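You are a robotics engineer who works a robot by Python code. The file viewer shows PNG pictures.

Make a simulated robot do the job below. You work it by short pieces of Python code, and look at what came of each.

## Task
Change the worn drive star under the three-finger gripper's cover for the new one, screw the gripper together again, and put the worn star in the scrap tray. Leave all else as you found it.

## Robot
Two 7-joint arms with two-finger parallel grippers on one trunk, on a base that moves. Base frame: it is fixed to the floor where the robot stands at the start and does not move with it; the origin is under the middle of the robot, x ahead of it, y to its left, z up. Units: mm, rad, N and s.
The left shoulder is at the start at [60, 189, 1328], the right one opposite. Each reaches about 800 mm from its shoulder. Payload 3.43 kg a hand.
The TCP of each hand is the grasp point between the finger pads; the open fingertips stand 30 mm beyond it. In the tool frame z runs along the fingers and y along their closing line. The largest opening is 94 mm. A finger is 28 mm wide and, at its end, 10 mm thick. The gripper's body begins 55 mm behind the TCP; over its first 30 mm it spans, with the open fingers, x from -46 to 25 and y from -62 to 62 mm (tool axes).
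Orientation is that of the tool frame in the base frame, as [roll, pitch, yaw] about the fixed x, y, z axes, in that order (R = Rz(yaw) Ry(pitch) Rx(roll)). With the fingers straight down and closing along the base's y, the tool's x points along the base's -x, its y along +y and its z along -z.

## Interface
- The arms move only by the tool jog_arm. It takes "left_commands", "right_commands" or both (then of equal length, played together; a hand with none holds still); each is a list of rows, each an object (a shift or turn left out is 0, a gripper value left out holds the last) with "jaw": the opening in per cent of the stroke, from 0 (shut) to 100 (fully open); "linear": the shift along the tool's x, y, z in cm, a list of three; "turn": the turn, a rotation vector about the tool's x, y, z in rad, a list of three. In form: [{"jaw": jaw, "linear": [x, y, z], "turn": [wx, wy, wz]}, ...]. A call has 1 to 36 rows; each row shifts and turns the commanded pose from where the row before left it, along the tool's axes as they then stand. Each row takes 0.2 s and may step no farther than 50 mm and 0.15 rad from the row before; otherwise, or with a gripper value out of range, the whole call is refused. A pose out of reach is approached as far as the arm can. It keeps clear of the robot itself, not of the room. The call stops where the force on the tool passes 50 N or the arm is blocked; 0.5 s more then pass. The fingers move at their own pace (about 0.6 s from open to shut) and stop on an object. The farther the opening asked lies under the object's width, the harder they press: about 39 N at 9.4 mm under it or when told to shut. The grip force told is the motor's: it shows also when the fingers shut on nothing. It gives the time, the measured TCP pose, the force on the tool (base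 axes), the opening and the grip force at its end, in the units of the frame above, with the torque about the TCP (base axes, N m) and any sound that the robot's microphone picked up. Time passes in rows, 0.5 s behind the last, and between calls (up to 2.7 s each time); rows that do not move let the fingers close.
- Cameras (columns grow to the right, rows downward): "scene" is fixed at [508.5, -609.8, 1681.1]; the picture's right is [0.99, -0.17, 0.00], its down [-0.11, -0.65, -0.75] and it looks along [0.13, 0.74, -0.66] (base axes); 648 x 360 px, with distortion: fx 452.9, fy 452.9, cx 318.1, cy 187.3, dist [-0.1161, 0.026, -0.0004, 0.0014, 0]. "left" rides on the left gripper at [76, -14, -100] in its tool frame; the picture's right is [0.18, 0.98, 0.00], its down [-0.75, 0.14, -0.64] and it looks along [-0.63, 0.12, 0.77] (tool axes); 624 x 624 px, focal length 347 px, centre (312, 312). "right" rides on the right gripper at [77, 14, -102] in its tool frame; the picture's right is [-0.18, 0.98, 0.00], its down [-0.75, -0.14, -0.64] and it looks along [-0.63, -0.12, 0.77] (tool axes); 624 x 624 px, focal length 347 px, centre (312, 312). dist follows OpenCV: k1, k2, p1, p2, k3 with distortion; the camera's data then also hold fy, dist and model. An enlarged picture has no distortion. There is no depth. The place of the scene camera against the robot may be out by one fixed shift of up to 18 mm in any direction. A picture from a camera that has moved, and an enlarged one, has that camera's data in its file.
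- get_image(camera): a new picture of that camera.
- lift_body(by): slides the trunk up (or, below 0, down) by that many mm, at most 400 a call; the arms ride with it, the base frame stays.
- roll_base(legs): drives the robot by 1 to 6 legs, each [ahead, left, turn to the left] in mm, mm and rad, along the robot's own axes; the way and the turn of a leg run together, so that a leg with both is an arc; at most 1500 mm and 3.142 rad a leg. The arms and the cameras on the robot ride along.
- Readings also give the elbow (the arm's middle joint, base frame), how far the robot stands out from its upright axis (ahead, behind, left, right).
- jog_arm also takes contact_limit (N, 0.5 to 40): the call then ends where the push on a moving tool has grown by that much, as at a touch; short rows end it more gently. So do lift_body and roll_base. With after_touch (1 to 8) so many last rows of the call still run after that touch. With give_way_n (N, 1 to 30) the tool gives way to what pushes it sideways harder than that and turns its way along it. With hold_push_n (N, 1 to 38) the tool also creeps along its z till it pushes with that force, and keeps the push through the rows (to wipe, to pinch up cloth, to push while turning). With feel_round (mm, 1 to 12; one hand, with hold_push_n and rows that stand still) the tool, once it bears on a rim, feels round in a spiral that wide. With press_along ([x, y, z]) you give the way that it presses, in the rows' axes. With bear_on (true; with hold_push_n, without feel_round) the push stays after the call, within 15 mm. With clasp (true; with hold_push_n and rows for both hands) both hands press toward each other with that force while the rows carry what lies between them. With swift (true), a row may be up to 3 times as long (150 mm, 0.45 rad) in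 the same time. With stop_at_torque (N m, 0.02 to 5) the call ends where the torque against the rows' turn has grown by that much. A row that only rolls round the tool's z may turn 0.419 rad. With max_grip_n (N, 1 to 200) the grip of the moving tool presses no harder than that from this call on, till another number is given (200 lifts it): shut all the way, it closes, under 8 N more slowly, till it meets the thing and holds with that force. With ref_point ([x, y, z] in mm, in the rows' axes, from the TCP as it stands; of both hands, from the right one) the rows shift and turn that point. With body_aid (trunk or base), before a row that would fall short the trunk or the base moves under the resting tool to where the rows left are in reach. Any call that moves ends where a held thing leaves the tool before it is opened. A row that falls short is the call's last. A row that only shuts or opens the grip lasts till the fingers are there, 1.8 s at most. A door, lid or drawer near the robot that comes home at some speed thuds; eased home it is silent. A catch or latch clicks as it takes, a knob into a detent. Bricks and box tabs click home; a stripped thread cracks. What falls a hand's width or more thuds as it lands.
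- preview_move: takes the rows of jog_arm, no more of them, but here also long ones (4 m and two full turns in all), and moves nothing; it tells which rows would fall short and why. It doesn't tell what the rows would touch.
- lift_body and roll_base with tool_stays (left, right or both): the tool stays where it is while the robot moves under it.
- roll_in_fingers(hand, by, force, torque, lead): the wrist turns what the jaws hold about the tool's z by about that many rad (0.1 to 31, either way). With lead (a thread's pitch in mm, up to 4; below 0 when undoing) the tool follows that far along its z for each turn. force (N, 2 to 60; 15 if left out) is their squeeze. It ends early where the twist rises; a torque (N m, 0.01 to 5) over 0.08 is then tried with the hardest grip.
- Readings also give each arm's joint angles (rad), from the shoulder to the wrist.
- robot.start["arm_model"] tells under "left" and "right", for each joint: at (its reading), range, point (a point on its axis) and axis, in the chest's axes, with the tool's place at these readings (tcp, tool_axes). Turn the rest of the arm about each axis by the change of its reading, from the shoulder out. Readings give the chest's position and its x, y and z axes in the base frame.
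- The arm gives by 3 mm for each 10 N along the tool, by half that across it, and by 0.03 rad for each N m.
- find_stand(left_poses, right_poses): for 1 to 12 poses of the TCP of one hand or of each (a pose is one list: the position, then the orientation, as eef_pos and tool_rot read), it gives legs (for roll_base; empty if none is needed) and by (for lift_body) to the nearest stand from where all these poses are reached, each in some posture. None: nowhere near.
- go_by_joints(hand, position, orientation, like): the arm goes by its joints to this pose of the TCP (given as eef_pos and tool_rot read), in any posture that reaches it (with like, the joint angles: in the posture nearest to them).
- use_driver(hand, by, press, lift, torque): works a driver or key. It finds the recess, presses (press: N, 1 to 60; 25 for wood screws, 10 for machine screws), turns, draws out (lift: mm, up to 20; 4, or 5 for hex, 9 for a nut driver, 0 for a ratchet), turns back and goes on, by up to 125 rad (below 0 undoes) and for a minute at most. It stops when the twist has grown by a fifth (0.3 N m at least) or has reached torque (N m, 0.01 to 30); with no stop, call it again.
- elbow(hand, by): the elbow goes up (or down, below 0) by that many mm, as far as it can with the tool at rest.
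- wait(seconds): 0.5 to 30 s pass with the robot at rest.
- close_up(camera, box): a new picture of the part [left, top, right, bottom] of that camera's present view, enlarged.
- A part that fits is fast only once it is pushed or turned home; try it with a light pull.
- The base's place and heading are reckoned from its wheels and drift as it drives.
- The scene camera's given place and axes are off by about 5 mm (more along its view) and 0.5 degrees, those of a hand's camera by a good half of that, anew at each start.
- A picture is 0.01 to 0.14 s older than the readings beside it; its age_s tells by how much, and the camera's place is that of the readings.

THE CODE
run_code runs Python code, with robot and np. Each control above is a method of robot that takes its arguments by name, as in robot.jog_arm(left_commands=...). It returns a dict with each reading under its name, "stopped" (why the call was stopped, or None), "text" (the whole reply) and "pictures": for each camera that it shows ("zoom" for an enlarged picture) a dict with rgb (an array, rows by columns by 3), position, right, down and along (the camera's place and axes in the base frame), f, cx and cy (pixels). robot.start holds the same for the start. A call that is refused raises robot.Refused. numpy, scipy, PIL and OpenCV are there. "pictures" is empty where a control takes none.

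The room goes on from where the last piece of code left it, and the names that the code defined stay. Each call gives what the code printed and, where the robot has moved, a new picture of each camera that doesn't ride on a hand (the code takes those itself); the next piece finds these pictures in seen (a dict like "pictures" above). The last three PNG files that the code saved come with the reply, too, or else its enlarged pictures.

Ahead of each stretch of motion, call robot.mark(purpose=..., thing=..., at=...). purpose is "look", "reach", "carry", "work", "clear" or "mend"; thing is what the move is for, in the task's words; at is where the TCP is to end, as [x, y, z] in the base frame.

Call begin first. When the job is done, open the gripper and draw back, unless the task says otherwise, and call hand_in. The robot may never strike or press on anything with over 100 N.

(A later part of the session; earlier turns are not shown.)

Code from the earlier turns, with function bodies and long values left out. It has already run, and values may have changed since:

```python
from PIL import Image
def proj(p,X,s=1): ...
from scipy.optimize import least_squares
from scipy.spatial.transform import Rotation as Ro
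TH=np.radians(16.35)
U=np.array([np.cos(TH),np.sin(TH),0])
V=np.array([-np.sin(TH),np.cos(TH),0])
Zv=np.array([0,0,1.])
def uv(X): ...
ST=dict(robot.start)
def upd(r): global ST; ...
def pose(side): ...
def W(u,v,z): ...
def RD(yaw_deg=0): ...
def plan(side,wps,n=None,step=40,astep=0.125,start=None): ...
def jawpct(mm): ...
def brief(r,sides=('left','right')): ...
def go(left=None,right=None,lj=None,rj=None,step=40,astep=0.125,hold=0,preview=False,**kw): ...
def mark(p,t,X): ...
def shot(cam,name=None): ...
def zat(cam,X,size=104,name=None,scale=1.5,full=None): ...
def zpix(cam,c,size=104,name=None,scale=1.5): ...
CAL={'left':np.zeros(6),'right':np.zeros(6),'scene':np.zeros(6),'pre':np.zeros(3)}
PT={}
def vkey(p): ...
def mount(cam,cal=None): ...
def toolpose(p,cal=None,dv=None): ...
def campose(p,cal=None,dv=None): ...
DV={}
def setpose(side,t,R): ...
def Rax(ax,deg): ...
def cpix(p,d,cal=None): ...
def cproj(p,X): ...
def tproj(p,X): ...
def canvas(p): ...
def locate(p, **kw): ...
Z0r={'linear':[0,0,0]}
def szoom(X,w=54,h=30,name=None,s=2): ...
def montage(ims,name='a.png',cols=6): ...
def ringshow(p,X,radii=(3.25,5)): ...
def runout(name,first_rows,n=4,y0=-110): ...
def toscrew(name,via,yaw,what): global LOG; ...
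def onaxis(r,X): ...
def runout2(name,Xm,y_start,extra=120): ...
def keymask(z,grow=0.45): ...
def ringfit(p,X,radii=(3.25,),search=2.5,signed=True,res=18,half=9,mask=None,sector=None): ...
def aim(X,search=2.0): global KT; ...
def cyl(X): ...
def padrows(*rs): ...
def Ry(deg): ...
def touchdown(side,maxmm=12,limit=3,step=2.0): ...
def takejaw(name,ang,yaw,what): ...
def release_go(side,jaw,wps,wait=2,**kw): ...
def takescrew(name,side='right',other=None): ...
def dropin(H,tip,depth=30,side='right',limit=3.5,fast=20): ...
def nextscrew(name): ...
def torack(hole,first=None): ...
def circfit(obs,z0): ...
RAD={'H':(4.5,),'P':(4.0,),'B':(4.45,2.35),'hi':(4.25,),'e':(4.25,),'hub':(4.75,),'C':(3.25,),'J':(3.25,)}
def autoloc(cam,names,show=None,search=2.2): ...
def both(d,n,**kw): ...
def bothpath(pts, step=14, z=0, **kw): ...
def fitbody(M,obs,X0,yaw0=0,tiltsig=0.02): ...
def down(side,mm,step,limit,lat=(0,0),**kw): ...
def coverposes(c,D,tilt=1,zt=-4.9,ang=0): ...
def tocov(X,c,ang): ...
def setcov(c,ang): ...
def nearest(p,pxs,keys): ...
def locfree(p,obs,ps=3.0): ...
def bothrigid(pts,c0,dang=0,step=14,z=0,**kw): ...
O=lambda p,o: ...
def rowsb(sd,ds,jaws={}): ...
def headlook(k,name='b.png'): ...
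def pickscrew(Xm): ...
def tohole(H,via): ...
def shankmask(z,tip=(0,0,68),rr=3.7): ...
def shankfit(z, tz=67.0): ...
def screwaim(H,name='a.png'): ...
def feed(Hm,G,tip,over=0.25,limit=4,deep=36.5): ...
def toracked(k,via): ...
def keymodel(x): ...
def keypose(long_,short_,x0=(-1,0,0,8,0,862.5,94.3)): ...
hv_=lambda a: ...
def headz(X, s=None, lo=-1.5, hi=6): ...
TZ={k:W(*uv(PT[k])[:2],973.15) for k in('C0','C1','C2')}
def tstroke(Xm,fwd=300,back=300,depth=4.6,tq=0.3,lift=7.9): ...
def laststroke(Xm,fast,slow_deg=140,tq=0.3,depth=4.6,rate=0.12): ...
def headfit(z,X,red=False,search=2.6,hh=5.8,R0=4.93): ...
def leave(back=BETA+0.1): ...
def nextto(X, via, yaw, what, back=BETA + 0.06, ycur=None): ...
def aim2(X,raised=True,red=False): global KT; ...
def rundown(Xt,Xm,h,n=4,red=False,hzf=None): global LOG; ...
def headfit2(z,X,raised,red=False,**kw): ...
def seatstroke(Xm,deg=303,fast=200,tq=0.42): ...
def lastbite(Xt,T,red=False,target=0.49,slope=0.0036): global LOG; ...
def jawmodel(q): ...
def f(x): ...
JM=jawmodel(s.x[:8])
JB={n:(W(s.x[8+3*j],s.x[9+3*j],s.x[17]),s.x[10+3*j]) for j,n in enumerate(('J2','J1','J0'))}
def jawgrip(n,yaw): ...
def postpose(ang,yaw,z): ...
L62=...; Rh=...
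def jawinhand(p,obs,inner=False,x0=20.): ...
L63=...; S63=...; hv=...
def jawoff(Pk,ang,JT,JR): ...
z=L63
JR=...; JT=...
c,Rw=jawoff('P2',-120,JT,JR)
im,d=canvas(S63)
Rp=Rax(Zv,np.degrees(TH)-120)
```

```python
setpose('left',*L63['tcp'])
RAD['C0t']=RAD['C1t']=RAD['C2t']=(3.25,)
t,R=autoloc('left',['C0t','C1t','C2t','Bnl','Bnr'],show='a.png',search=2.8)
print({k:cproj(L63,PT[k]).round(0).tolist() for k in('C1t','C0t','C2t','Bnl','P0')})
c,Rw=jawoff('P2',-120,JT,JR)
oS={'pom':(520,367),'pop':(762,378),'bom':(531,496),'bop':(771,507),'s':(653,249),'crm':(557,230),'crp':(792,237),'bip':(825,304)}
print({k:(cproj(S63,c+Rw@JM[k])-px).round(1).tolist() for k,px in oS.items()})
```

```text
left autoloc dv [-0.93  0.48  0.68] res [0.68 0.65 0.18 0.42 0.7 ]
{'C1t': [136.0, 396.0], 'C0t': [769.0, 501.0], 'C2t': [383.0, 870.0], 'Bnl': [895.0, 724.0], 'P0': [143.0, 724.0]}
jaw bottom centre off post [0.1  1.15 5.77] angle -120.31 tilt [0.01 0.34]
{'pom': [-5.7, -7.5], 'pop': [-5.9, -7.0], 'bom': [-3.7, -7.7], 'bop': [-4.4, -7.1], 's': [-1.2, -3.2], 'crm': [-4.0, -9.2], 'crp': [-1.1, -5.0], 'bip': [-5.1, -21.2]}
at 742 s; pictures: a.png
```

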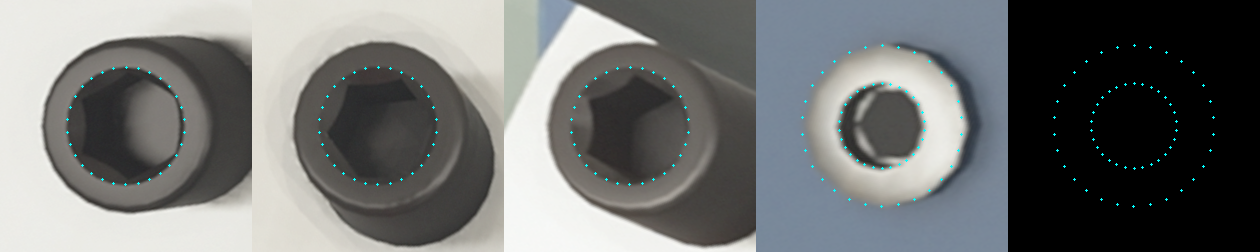

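```python
def autoloc(cam,names,show=None,search=2.2,ps=0.8,rs=0.002):
    full=shot(cam); zs={}; ims=[]
    DV.pop(vkey({**full,'cam':cam}),None)
    for k in names:
        c_=proj(full,PT[k])
        if not(12<c_[0]<612 and 12<c_[1]<612): continue
        z=zat(cam,PT[k],80,full=full); rr=RAD[k if k in RAD else (k[:2] if k[:2] in RAD else k[0])]
        X,sc=ringfit(z,PT[k],radii=rr,signed=False,search=search); zs[k]=(z,cproj(z,X)); ims.append(ringshow(z,X,rr))
    def f(dv):
        o,Rc=campose(z,CAL,dv); out=[]
        for k,(p,c_) in zs.items():
            d=Rc.T@(PT[k]-o); out+=list((cpix(p,d)-c_)/p['s']/(0.15*p['f']/d[2]))
        return np.r_[out,dv[:3]/ps,dv[3:]/rs]
    s=least_squares(f,np.zeros(6),loss='soft_l1',f_scale=1.5); DV[vkey(z)]=s.x
    print(cam,'autoloc',list(zs),'dv',uv(s.x[:3]),np.degrees(uv(s.x[3:])),'res',np.round(np.linalg.norm(s.fun[:-6].reshape(-1,2),axis=1)*0.15,2))
    if show: montage(ims,show,cols=7)
    t,R=toolpose(z); setpose(cam,t,R); return t,R
setpose('left',*L63['tcp'])
t,R=autoloc('left',['C0t','C1t','C2t','Bnl','Bnr'],show='a.png',search=2.8)
c,Rw=jawoff('P2',-120,JT,JR)
print({k:(cproj(S63,c+Rw@JM[k])-px).round(1).tolist() for k,px in oS.items()})
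def jointjaw(obsS,S,c,Rw):
    # slide the jaw along the hand camera's line of sight so that the fixed camera agrees
    t,R=pose('left'); o=t+R@mount('left')[0]; d=(c-o)/np.linalg.norm(c-o)
    f=lambda x:np.r_[np.concatenate([(cproj(S,c+x+Rw@JM[k])-px)/2.5 for k,px in obsS.items()])/np.sqrt(len(obsS)/2),(x-d*(x@d))/0.3,(x@d)/1.0]
    s=least_squares(f,np.zeros(3),loss='soft_l1'); return c+s.x
c2=jointjaw({k:v for k,v in oS.items() if k!='bip'},S63,c,Rw); print('joint',uv(c2-PT['P2']))
```

```text
left autoloc ['C0t', 'C1t', 'C2t', 'Bnl'] dv [-0.44  1.1  -0.94] [ 0.04 -0.08 -0.04] res [0.08 0.07 0.05 0.08]
jaw bottom centre off post [0.82 1.94 4.08] angle -120.02 tilt [-0.13  0.14]
{'pom': [-0.2, 0.7], 'pop': [-0.7, 0.4], 'bom': [1.8, -0.2], 'bop': [0.9, -0.4], 's': [3.3, 4.4], 'crm': [0.0, -1.8], 'crp': [2.8, 1.6], 'bip': [-1.8, -15.6]}
joint [0.74 1.94 4.17]
at 742 s; pictures: a.png
```

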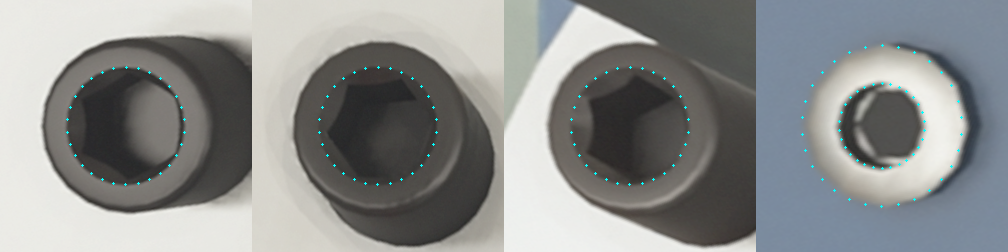

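```python
def seatjaw(c,Pk,limit=4):
    p,R=pose('left'); d=PT[Pk]-c; L=lambda x:{'linear':[float(v) for v in R.T@np.array(x)/10]}
    rows=[L([d[0],d[1],d[2]+2]),Z0r]+[L([0,0,-2.5])]*5
    r=upd(robot.jog_arm(left_commands=rows,contact_limit=limit)); brief(r,['left']); return r
r=seatjaw(c2,'P2')
t,R=autoloc('left',['C0t','C1t','C2t','Bnl'],search=2.8); c,Rw=jawoff('P2',-120,JT,JR)
L64=zpix('left',(312,220),220,'a.png',1.5); S64=szoom(PT['P2']+[0,0,12],54,30,'b.png',2); print(cproj(S64,PT['J2']),cproj(S64,PT['J2']+[0,0,4]))
```

```text
left uvz [ 606.66  163.85 1035.4 ] z-axis [0.0, -0.001, -1.0] yaw 59.72 open 25.3 grip 18.8 F [-0.53 -1.1  -1.4 ] T [-0.011, 0.034, 0.07]
t 744.4 stopped stopped in row 7 (left hand): the force on the tool changed by as much as was asked; the commanded pose now lies on the row's line, as far along as the tool got ["left joints allow a turn about the tool's z of: [4.538, -1.571]", "stopped in row 7 (left hand): the force on the tool changed by as much as was asked; the commanded pose now lies on the row's line, as far along as the tool got"]
left autoloc ['C0t', 'C1t', 'C2t', 'Bnl'] dv [-1.83  0.08 -1.4 ] [ 0.05 -0.03 -0.04] res [0.09 0.04 0.04 0.07]
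jaw bottom centre off post [ 0.19 -0.04 -9.32] angle -120.03 tilt [-0.09  0.14]
[666.49 360.45] [663.91 330.58]
at 744 s; pictures: scene, a.png, b.png
```

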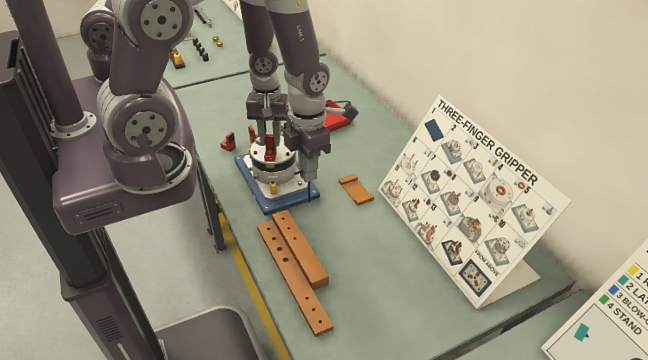

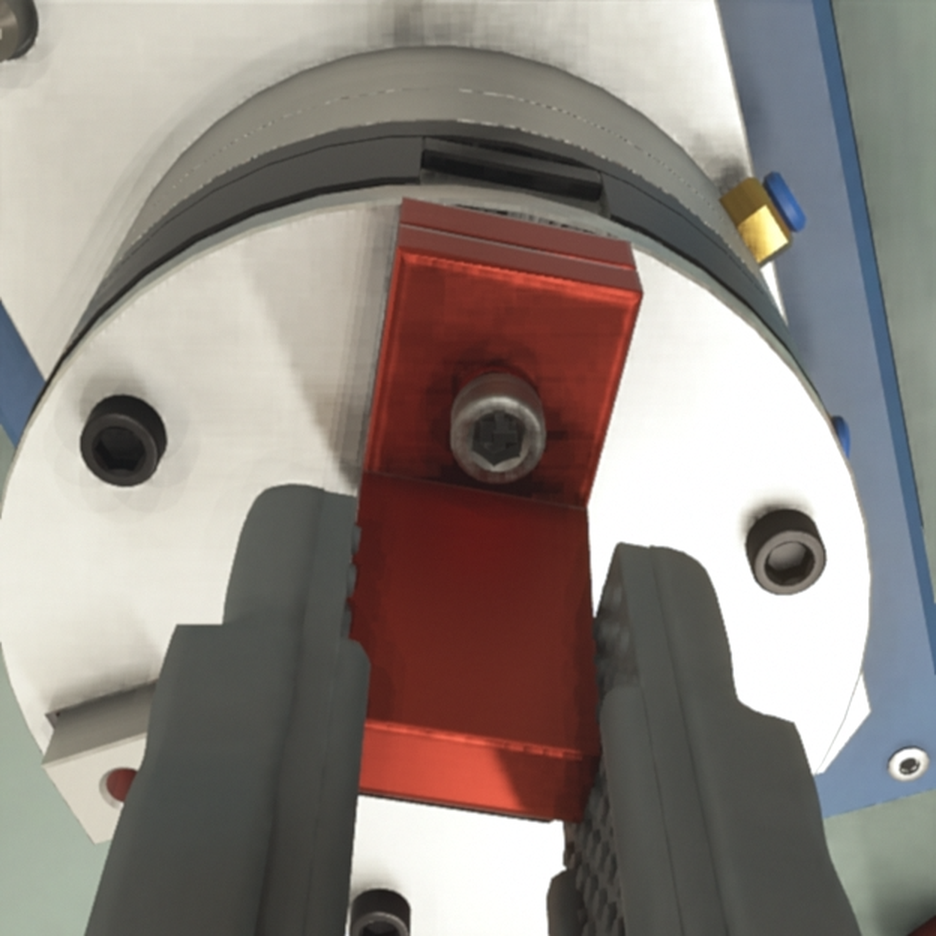

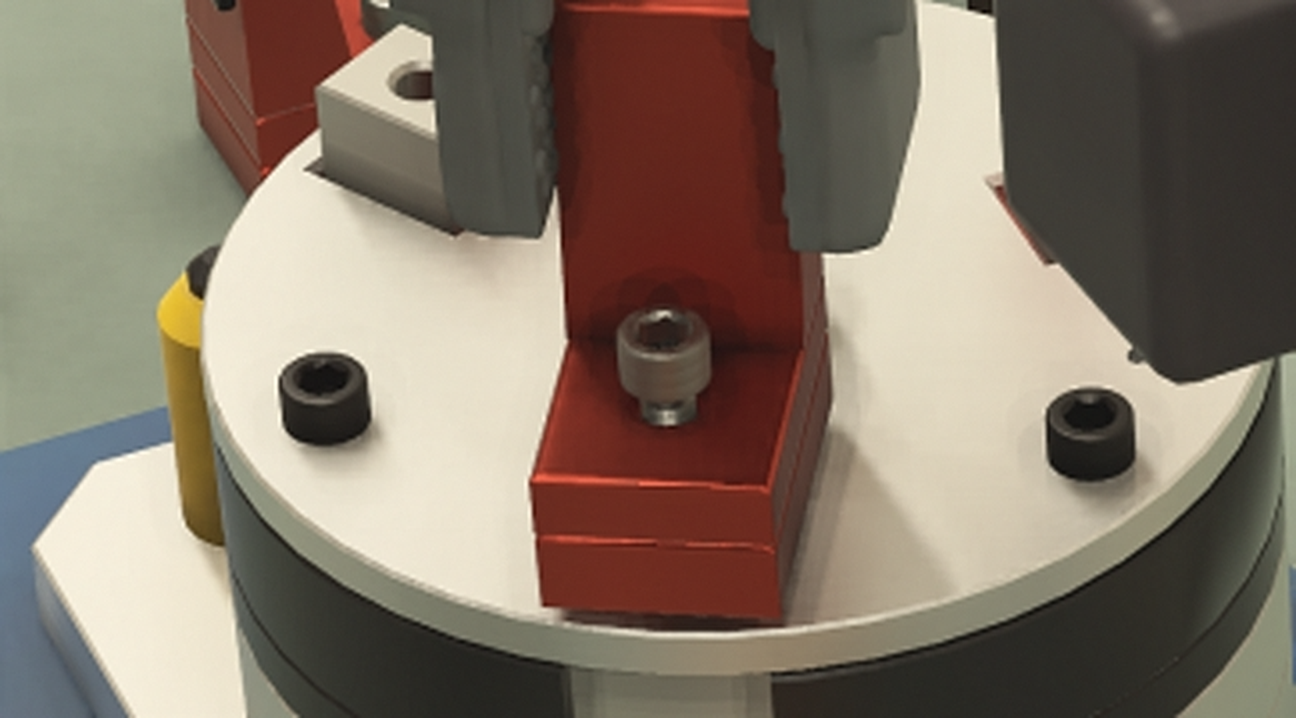

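```python
lp=pose('left')[0]; g_,Rg=jawgrip('J0',0); hv=g_+[0,0,36]
wps=[(lp+[0,0,30],None),(W(618,215,1068),RD(45)),(W(622,335,1030),RD(12)),(hv,Rg)]
rows=[{'jaw':jawpct(38)},Z0r]+plan('left',wps,step=36)
pv=robot.preview_move(left_commands=rows)['text']; print(pv)
if 'every row' in pv:
    mark('reach','jaw',g_)
    r=upd(robot.jog_arm(left_commands=rows+[Z0r])); brief(r,['left']); print(ST['left_joint angles'])
    L65=zpix('left',(316,215),170,'a.png',1.5); S65=szoom(PT['P2']+[0,0,22],54,30,'b.png',2); print(cproj(S65,PT['J2']+[0,0,4]))
    c,a=JB['J0']; Rj=Rax(Zv,np.degrees(TH)+a); print({k:cproj(L65,c+Rj@v).round(0).tolist() for k,v in JM.items()})
```

```text
every row is in reach
left uvz [616.74 375.47 962.3 ] z-axis [0.0, -0.004, -1.0] yaw 0.87 open 38.4 grip 0.3 F [-1.13  0.75 -0.5 ] T [-0.034, -0.011, 0.01]
t 748.0 stopped None ["left joints allow a turn about the tool's z of: [5.585, -3.142]"]
[0.278, 1.136, -0.058, 2.119, -0.059, -0.056, -0.206]
[664.87 402.32]
{'s': [392.0, 652.0], 'bop': [479.0, 673.0], 'bip': [549.0, 375.0], 'pop': [481.0, 747.0], 'crp': [527.0, 559.0], 'top': [555.0, 707.0], 'tip': [576.0, 626.0], 'bom': [274.0, 638.0], 'bim': [321.0, 332.0], 'pom': [264.0, 711.0], 'crm': [294.0, 517.0], 'tom': [276.0, 660.0], 'tim': [289.0, 576.0]}
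at 748 s; pictures: scene, a.png, b.png
```

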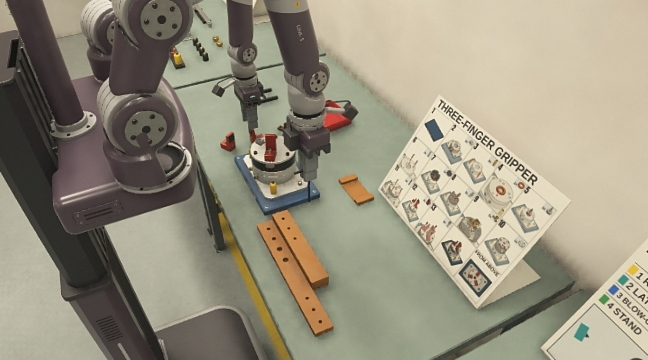

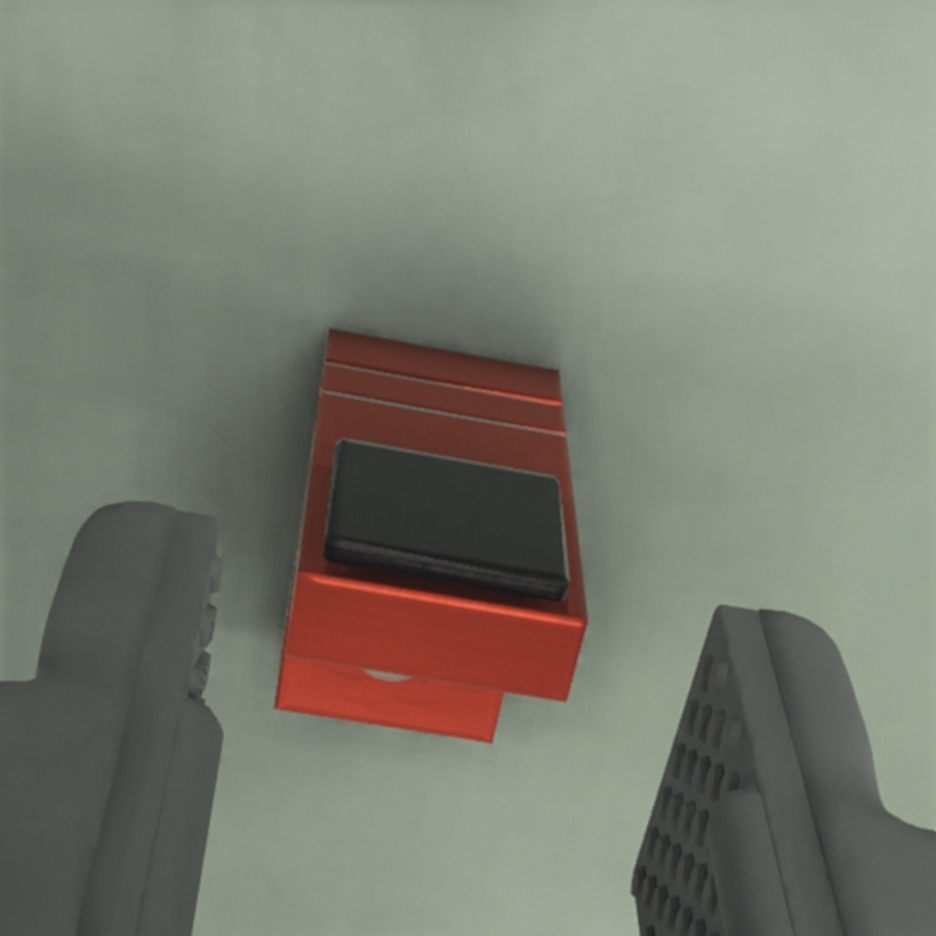

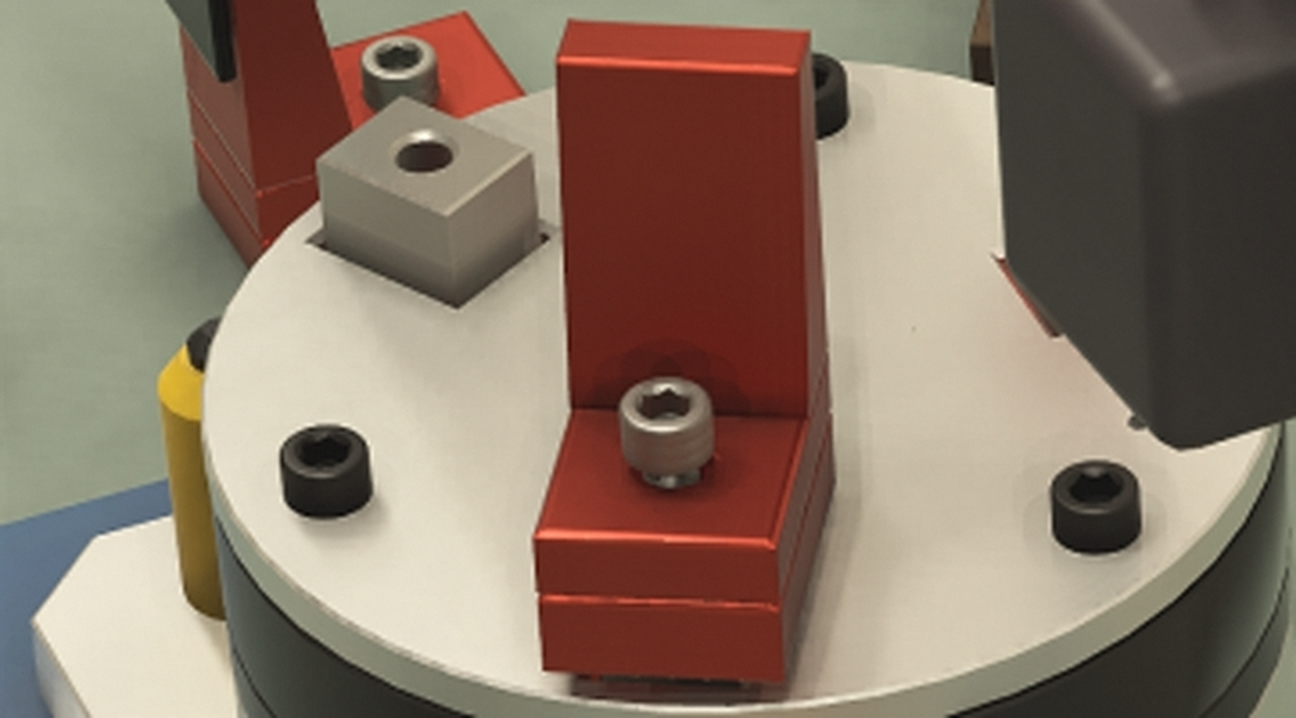

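```python
JTa,JRa=jawinhand(L65,{'bim':(330,328),'bip':(558,371),'tim':(298,572),'tip':(587,621),'tom':(284,655),'top':(567,702),'pom':(275,708),'pop':(493,743)},inner=True)
t,R=pose('left'); c=t+R@JTa; print(uv(c),uv(JB['J0'][0])); c=(c+JB['J0'][0]+(c-JB['J0'][0])*0.6)/2; c[2]=860.8+ (t+R@JTa)[2]*0.5-430.4
JB['J0']=(c,0.5); g_,Rg=jawgrip('J0',0); print(uv(g_))
rows=plan('left',[(g_,Rg)],step=18)
r=upd(robot.jog_arm(left_commands=rows+[{'jaw':0}]+[Z0r]*3,max_grip_n=20)); brief(r,['left'])
hv,Rh=postpose(0,0,1047); lp=pose('left')[0]
cands=[[(lp+[0,0,50],None),(W(632,320,1035),RD(0)),(W(642,250,1055),RD(0)),(hv+[0,0,6]+V*14,Rh),(hv,Rh)],[(lp+[0,0,50],None),(W(645,335,1025),RD(0)),(W(648,255,1054),RD(0)),(hv+[0,0,6]+V*14,Rh),(hv,Rh)]]
for wl in cands:
    pv=go(left=wl,step=32,preview=True)['text']
    if 'every row' in pv and 23<r['left_opening']<27:
        mark('carry','jaw',hv-[0,0,13]); r=go(left=wl,step=32,hold=2)
        L66=zpix('left',(312,240),220,'a.png',1.5); S66=szoom(PT['P0']+[0,0,12],54,30,'b.png',2); break
```

```text
jaw in tool [-21.49   0.18 100.66] [-0.25  0.03 -0.15] res 1.3
[638.23 375.61 861.64] [638.74 374.22 860.79]
[618.33 375.16 924.82]
left uvz [619.6  374.21 924.6 ] z-axis [-0.005, 0.002, -1.0] yaw 0.41 open 25.1 grip 18.7 F [-0.23  0.28 -0.4 ] T [-0.02, 0.037, -0.02]
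t 751.2 stopped None ['left_mean force: [0.13, 0.18, 0.04]', 'right_mean force: [0.07, -0.02, -0.21]', "left joints allow a turn about the tool's z of: [5.585, -3.316]"]
11 rows: every row is in reach
left uvz [ 639.76  184.67 1047.4 ] z-axis [0.0, -0.002, -1.0] yaw 0.01 open 25.1 grip 18.7 F [-0.34 -0.11 -1.4 ] T [0.002, 0.041, 0.0]
t 754.1 stopped None ['left_mean force: [0.24, -0.06, -0.99]', 'right_mean force: [-0.26, -0.11, -0.26]', "left joints allow a turn about the tool's z of: [3.316, -2.618]"]
at 754 s; pictures: scene, a.png, b.png
```

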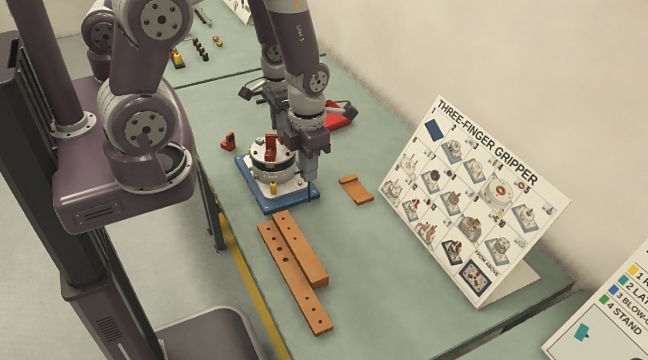

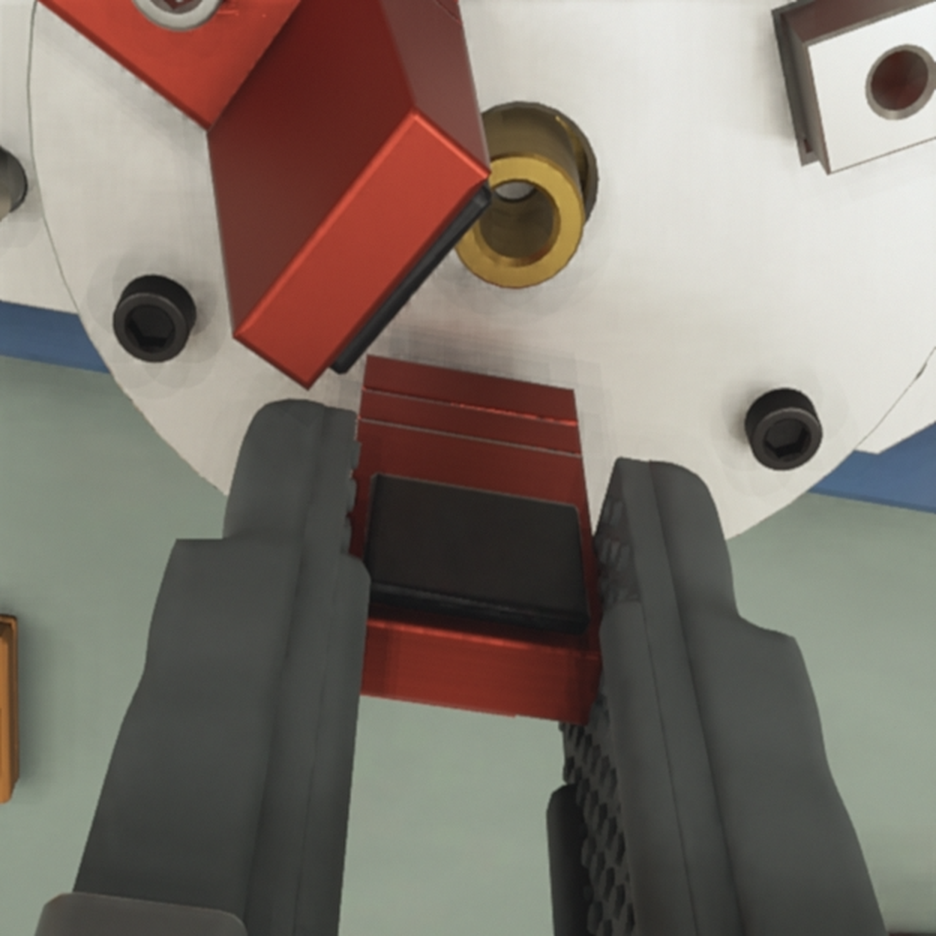

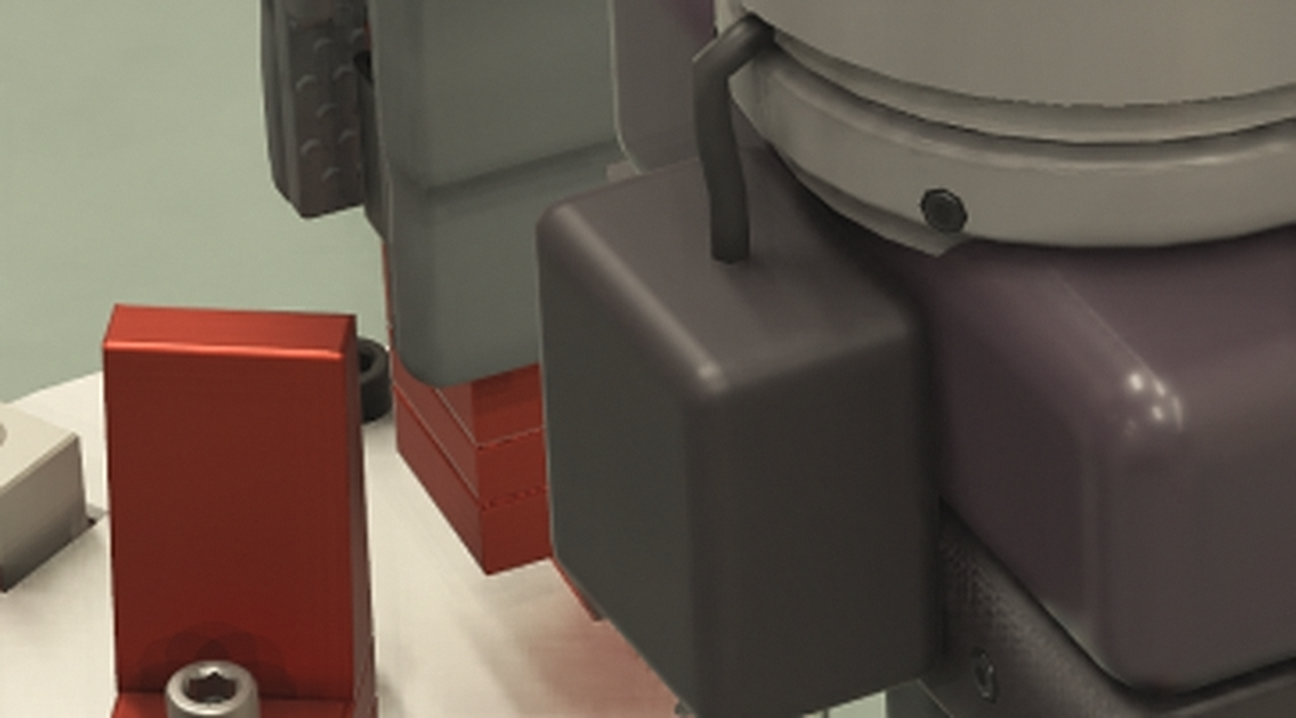

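```python
t,R=autoloc('left',['C0t','C1t','C2t','P1'],show='a.png',search=2.8)
JT,JR=jawinhand(L66,{'bim':(368,353),'bip':(574,389)},inner=True) if False else (None,None)
def f(x):
    R0=np.array([[-1,0,0],[0,1,0],[0,0,-1.]]); Rj=Ro.from_rotvec(x[3:]).as_matrix()@R0; out=[]; tp=lambda k:tproj(L66,x[:3]+Rj@JM[k])
    for k,px in (('bim',(368,353)),('bip',(574,389))): out+=list((tp(k)-px)/1.5)
    for (a,b),pxs in ((('tim','tip'),((375,618),(590,653))),(('tom','top'),((365,696),(580,723)))):
        A,B=tp(a),tp(b); n=np.array([-(B-A)[1],(B-A)[0]])/np.linalg.norm(B-A); out+=[(np.array(px)-A)@n/2.5 for px in pxs]
    for k,px in (('bim',(487,574)),('bip',(397,452))): out+=list((cproj(S66,t+R@(x[:3]+Rj@JM[k]))-px)/2.5)
    return out+[x[3]/0.004,x[4]/0.008,x[5]/0.006,(x[2]-63.7)/0.8]
s=least_squares(f,np.r_[-20,0,64,0,0,0],loss='soft_l1'); print(s.x[:3],np.degrees(s.x[3:]),s.fun.round(1))
JT=s.x[:3]; JR=Ro.from_rotvec(s.x[3:]).as_matrix()@np.array([[-1,0,0],[0,1,0],[0,0,-1.]]); c,Rw=jawoff('P0',0,JT,JR)
```

```text
left autoloc ['C0t', 'C1t', 'C2t', 'P1'] dv [ 0.44 -0.37 -1.15] [-0.   -0.04  0.01] res [0.08 0.08 0.12 0.19]
[-19.65   0.28  62.85] [ 0.03 -0.19 -0.11] [ 0.2  0.2 -0.1  0.2 -0.8  0.   1.3 -0.5 -0.9  1.  -0.1  0.2  0.1 -0.4 -0.3 -1.1]
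jaw bottom centre off post [-1.29 -1.68  3.37] angle 0.1 tilt [-0.23  0.15]
at 754 s; pictures: a.png
```

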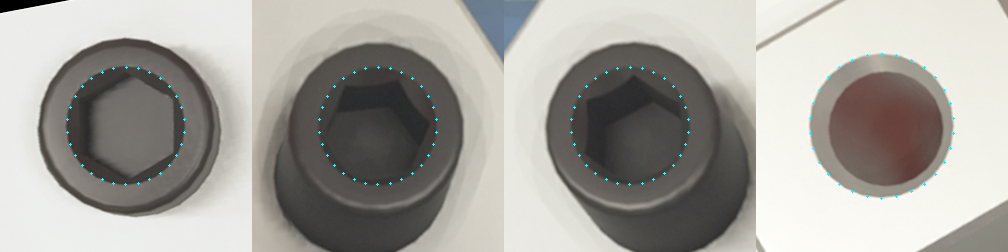

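```python
r=seatjaw(c,'P0')
t,R=autoloc('left',['C0t','C1t','C2t','P1'],search=2.8); c,Rw=jawoff('P0',0,JT,JR)
L67=zpix('left',(312,240),220,'a.png',1.5); S67=szoom(PT['P0']+[0,0,12],54,30,'b.png',2); print(cproj(S67,c+Rw@JM['bim']))
```

```text
left uvz [ 641.65  185.79 1033.8 ] z-axis [0.002, -0.002, -1.0] yaw 0.01 open 25.1 grip 18.7 F [-0.96  0.28  1.3 ] T [-0.06, 0.007, 0.0]
t 755.9 stopped None ["left joints allow a turn about the tool's z of: [3.316, -2.793]"]
left autoloc ['C0t', 'C1t', 'C2t', 'P1'] dv [-0.3  -0.08 -1.02] [ 0.   -0.02  0.04] res [0.06 0.06 0.09 0.2 ]
jaw bottom centre off post [ 0.08  0.11 -9.59] angle 0.13 tilt [-0.29  0.1 ]
[496.28 658.64]
at 756 s; pictures: scene, a.png, b.png
```

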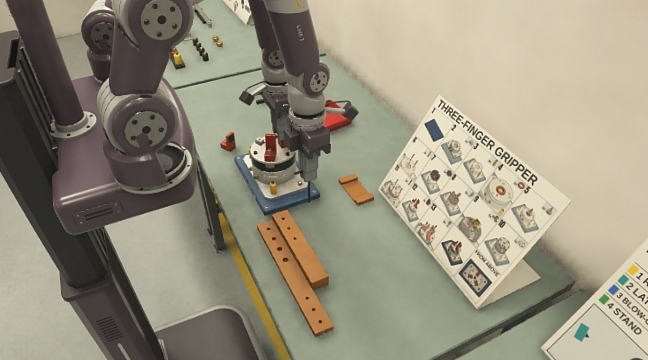

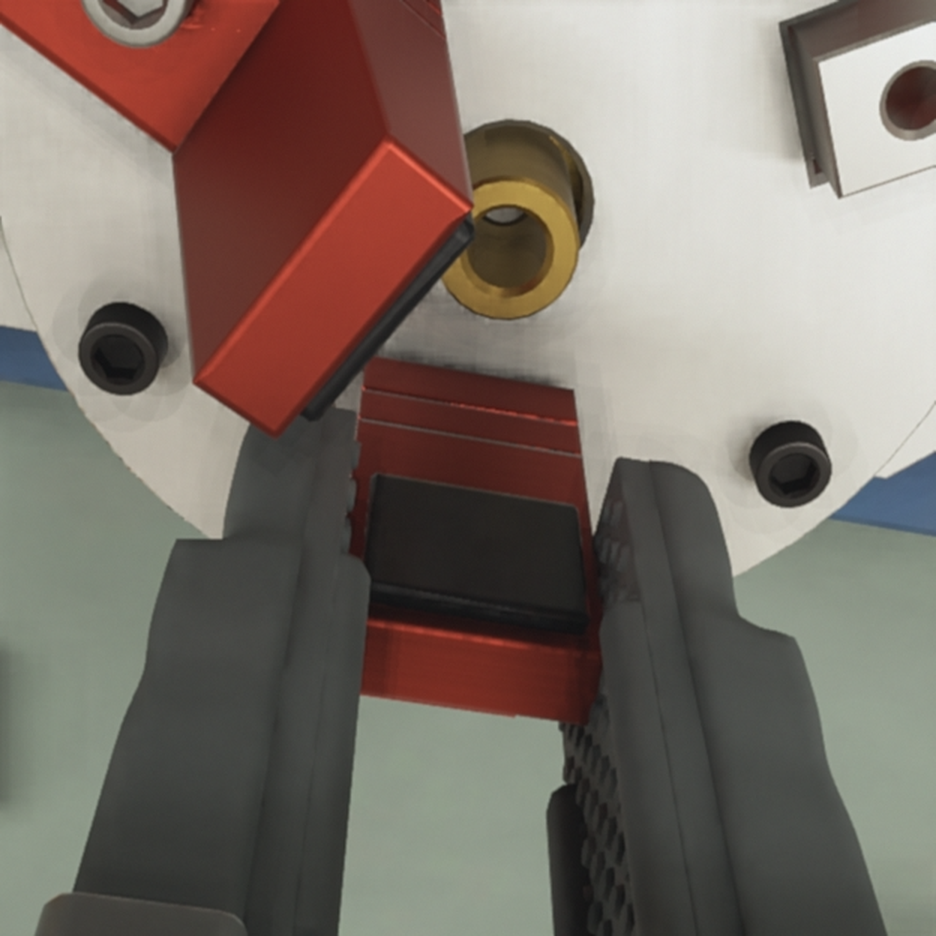

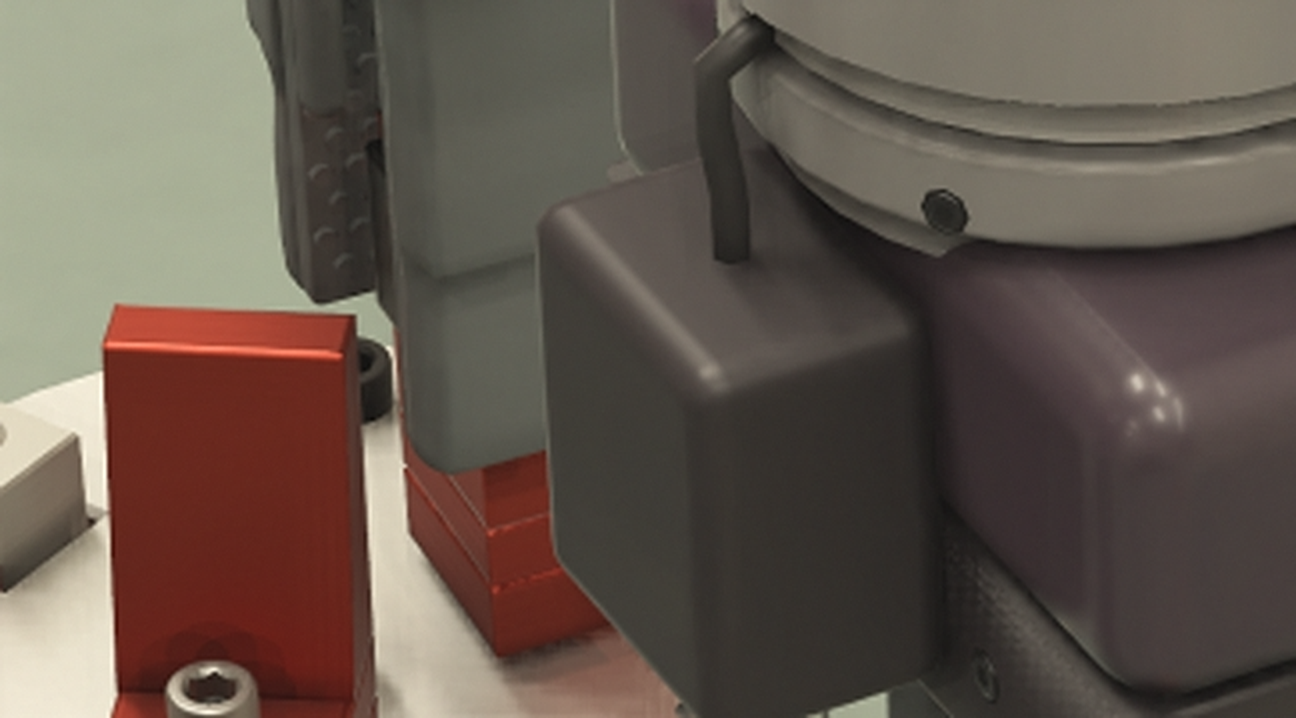

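```python
lp=pose('left')[0]; g_,Rg=jawgrip('J1',-60); hv=g_+[0,0,36]
cands=[[(lp+[0,0,32],None),(W(632,232,1070),RD(-12)),(W(572,345,1025),RD(-48)),(hv,Rg)],[(lp+[0,0,32],None),(W(642,250,1068),RD(-12)),(W(600,360,1000),RD(-48)),(hv,Rg)]]
for wps in cands:
    rows=[{'jaw':jawpct(36)},Z0r]+plan('left',wps,step=36)
    pv=robot.preview_move(left_commands=rows)['text']; print(pv)
    if 'every row' in pv:
        mark('reach','jaw',g_)
        r=upd(robot.jog_arm(left_commands=rows+[Z0r])); brief(r,['left']); print(ST['left_joint angles'])
        L68=zpix('left',(316,215),170,'a.png',1.5); S68=szoom(W(617,185,1000),72,40,'b.png',2)
        c,a=JB['J1']; Rj=Rax(Zv,np.degrees(TH)+a); print({k:cproj(L68,c+Rj@v).round(0).tolist() for k,v in JM.items()}); break
```

```text
every row is in reach
left uvz [549.57 372.46 959.9 ] z-axis [0.001, 0.002, -1.0] yaw -59.36 open 36.6 grip 0.2 F [-0.32 -0.74  0.  ] T [0.033, -0.03, 0.02]
t 759.6 stopped None ["left joints allow a turn about the tool's z of: [1.571, -4.363]"]
[0.339, 1.018, 0.192, 2.213, -0.002, -0.283, -1.375]
{'s': [475.0, 282.0], 'bop': [371.0, 42.0], 'bip': [315.0, 411.0], 'pop': [366.0, 89.0], 'crp': [327.0, 348.0], 'top': [297.0, 587.0], 'tip': [284.0, 671.0], 'bom': [623.0, 93.0], 'bim': [540.0, 451.0], 'pom': [636.0, 143.0], 'crm': [576.0, 394.0], 'tom': [588.0, 635.0], 'tim': [566.0, 717.0]}
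at 760 s; pictures: scene, a.png, b.png
```

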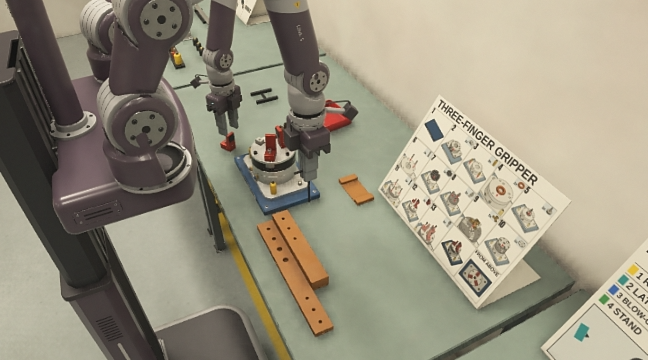

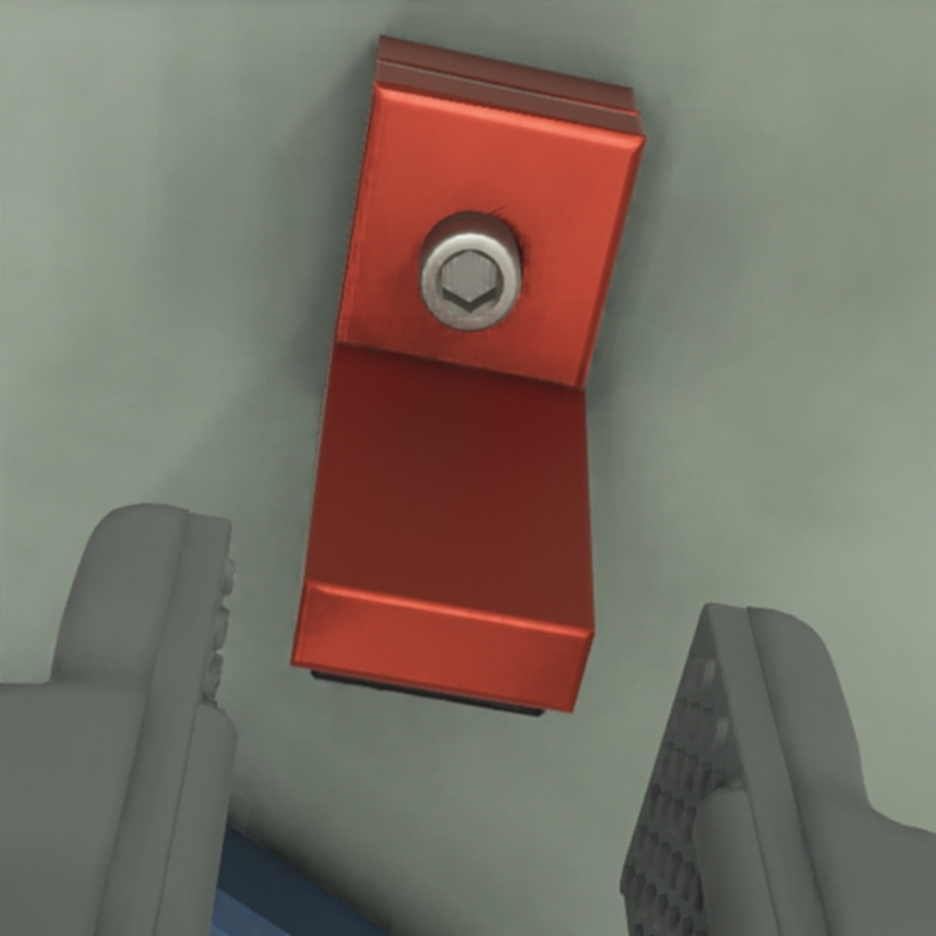

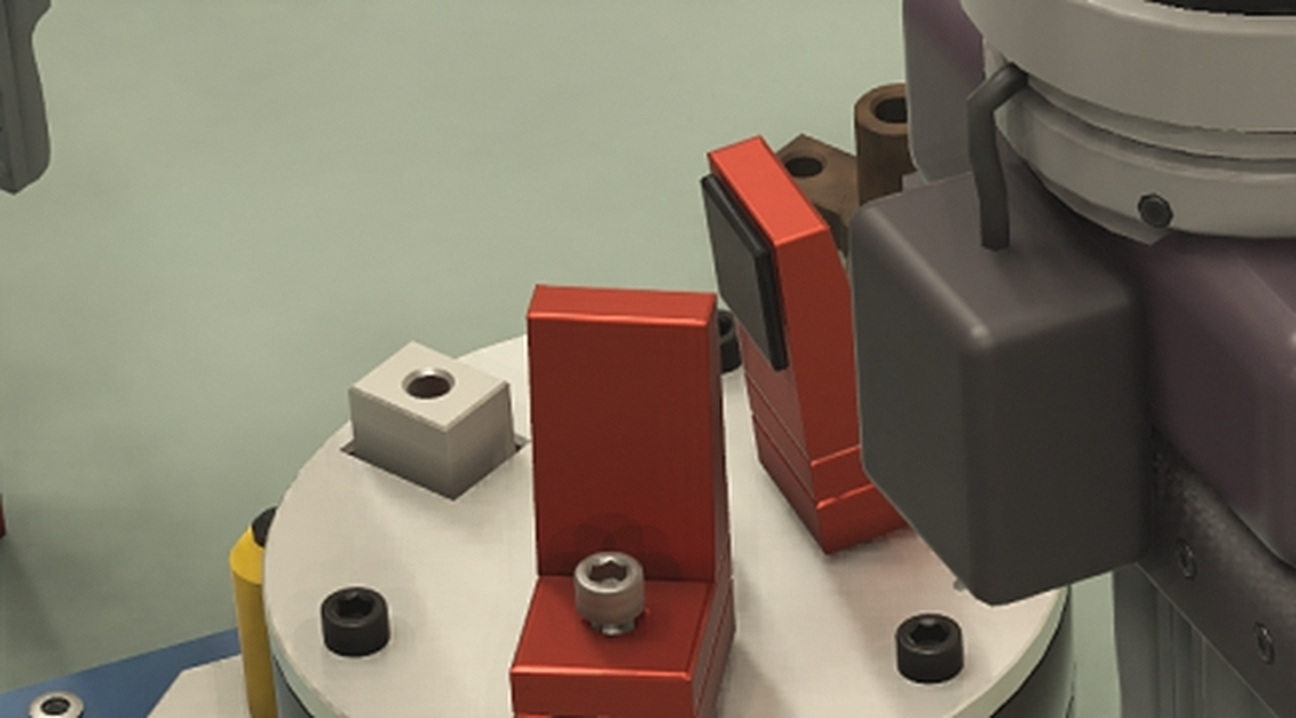

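```python
JTa,JRa=jawinhand(L68,{'bop':(380,35),'bom':(632,88),'pop':(374,84),'pom':(646,137),'crp':(336,342),'crm':(585,390),'top':(304,582),'tom':(595,630),'tip':(291,665),'tim':(573,712)})
t,R=pose('left'); c=t+R@JTa; print(uv(c),uv(JB['J1'][0])); c[2]=(c[2]+860.8)/2
JB['J1']=(c,120.65); g_,Rg=jawgrip('J1',-60); print(uv(g_))
rows=plan('left',[(g_,Rg)],step=18)
r=upd(robot.jog_arm(left_commands=rows+[{'jaw':0}]+[Z0r]*3,max_grip_n=20)); brief(r,['left'])
hv,Rh=postpose(120,-60,1047); out=W(np.cos(np.radians(120)),np.sin(np.radians(120)),0); hv=hv+out*1.0; lp=pose('left')[0]
cands=[[(lp+[0,0,45],None),(W(566,305,1030),RD(-60)),(hv+out*40+[0,0,6],Rh),(hv+out*10+[0,0,4],Rh),(hv,Rh)],[(lp+[0,0,45],None),(W(590,315,1025),RD(-60)),(hv+out*40+U*8+[0,0,6],Rh),(hv+out*10+[0,0,4],Rh),(hv,Rh)]]
for wl in cands:
    pv=go(left=wl,step=28,preview=True)['text']
    if 'every row' in pv and 23<r['left_opening']<27:
        mark('carry','jaw',hv-[0,0,13]); r=go(left=wl,step=28,hold=2); print(ST['left_joint angles'])
        L69=zpix('left',(312,220),220,'a.png',1.5); S69=szoom(PT['P1']+[0,0,12],54,30,'b.png',2); break
```

```text
jaw in tool [20.43  0.65 98.69] [-0.22  0.08 -0.02] res 0.8
[539.81 390.53 861.24] [539.1  389.01 860.79]
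[550.   373.33 924.62]
left uvz [549.77 373.13 926.1 ] z-axis [-0.003, -0.0, -1.0] yaw -59.41 open 25.2 grip 18.9 F [-0.8   1.17  3.7 ] T [0.073, 0.072, 0.04]
t 762.3 stopped None ['left_mean force: [-0.78, 0.52, 2.52]', 'right_mean force: [0.03, 0.01, -0.2]', "left joints allow a turn about the tool's z of: [1.571, -4.363]"]
11 rows: every row is in reach
left uvz [ 603.21  207.17 1045.8 ] z-axis [0.001, 0.0, -1.0] yaw -59.87 open 25.2 grip 18.7 F [-0.03 -0.1  -1.  ] T [-0.016, 0.015, -0.02]
t 765.5 stopped None ['left_mean force: [0.32, 0.24, -0.84]', 'right_mean force: [-0.15, 0.24, -0.3]', "left joints allow a turn about the tool's z of: [2.269, -3.84]"]
[-0.265, 0.771, 0.084, 2.224, -0.007, 0.063, -0.775]
at 766 s; pictures: scene, a.png, b.png
```

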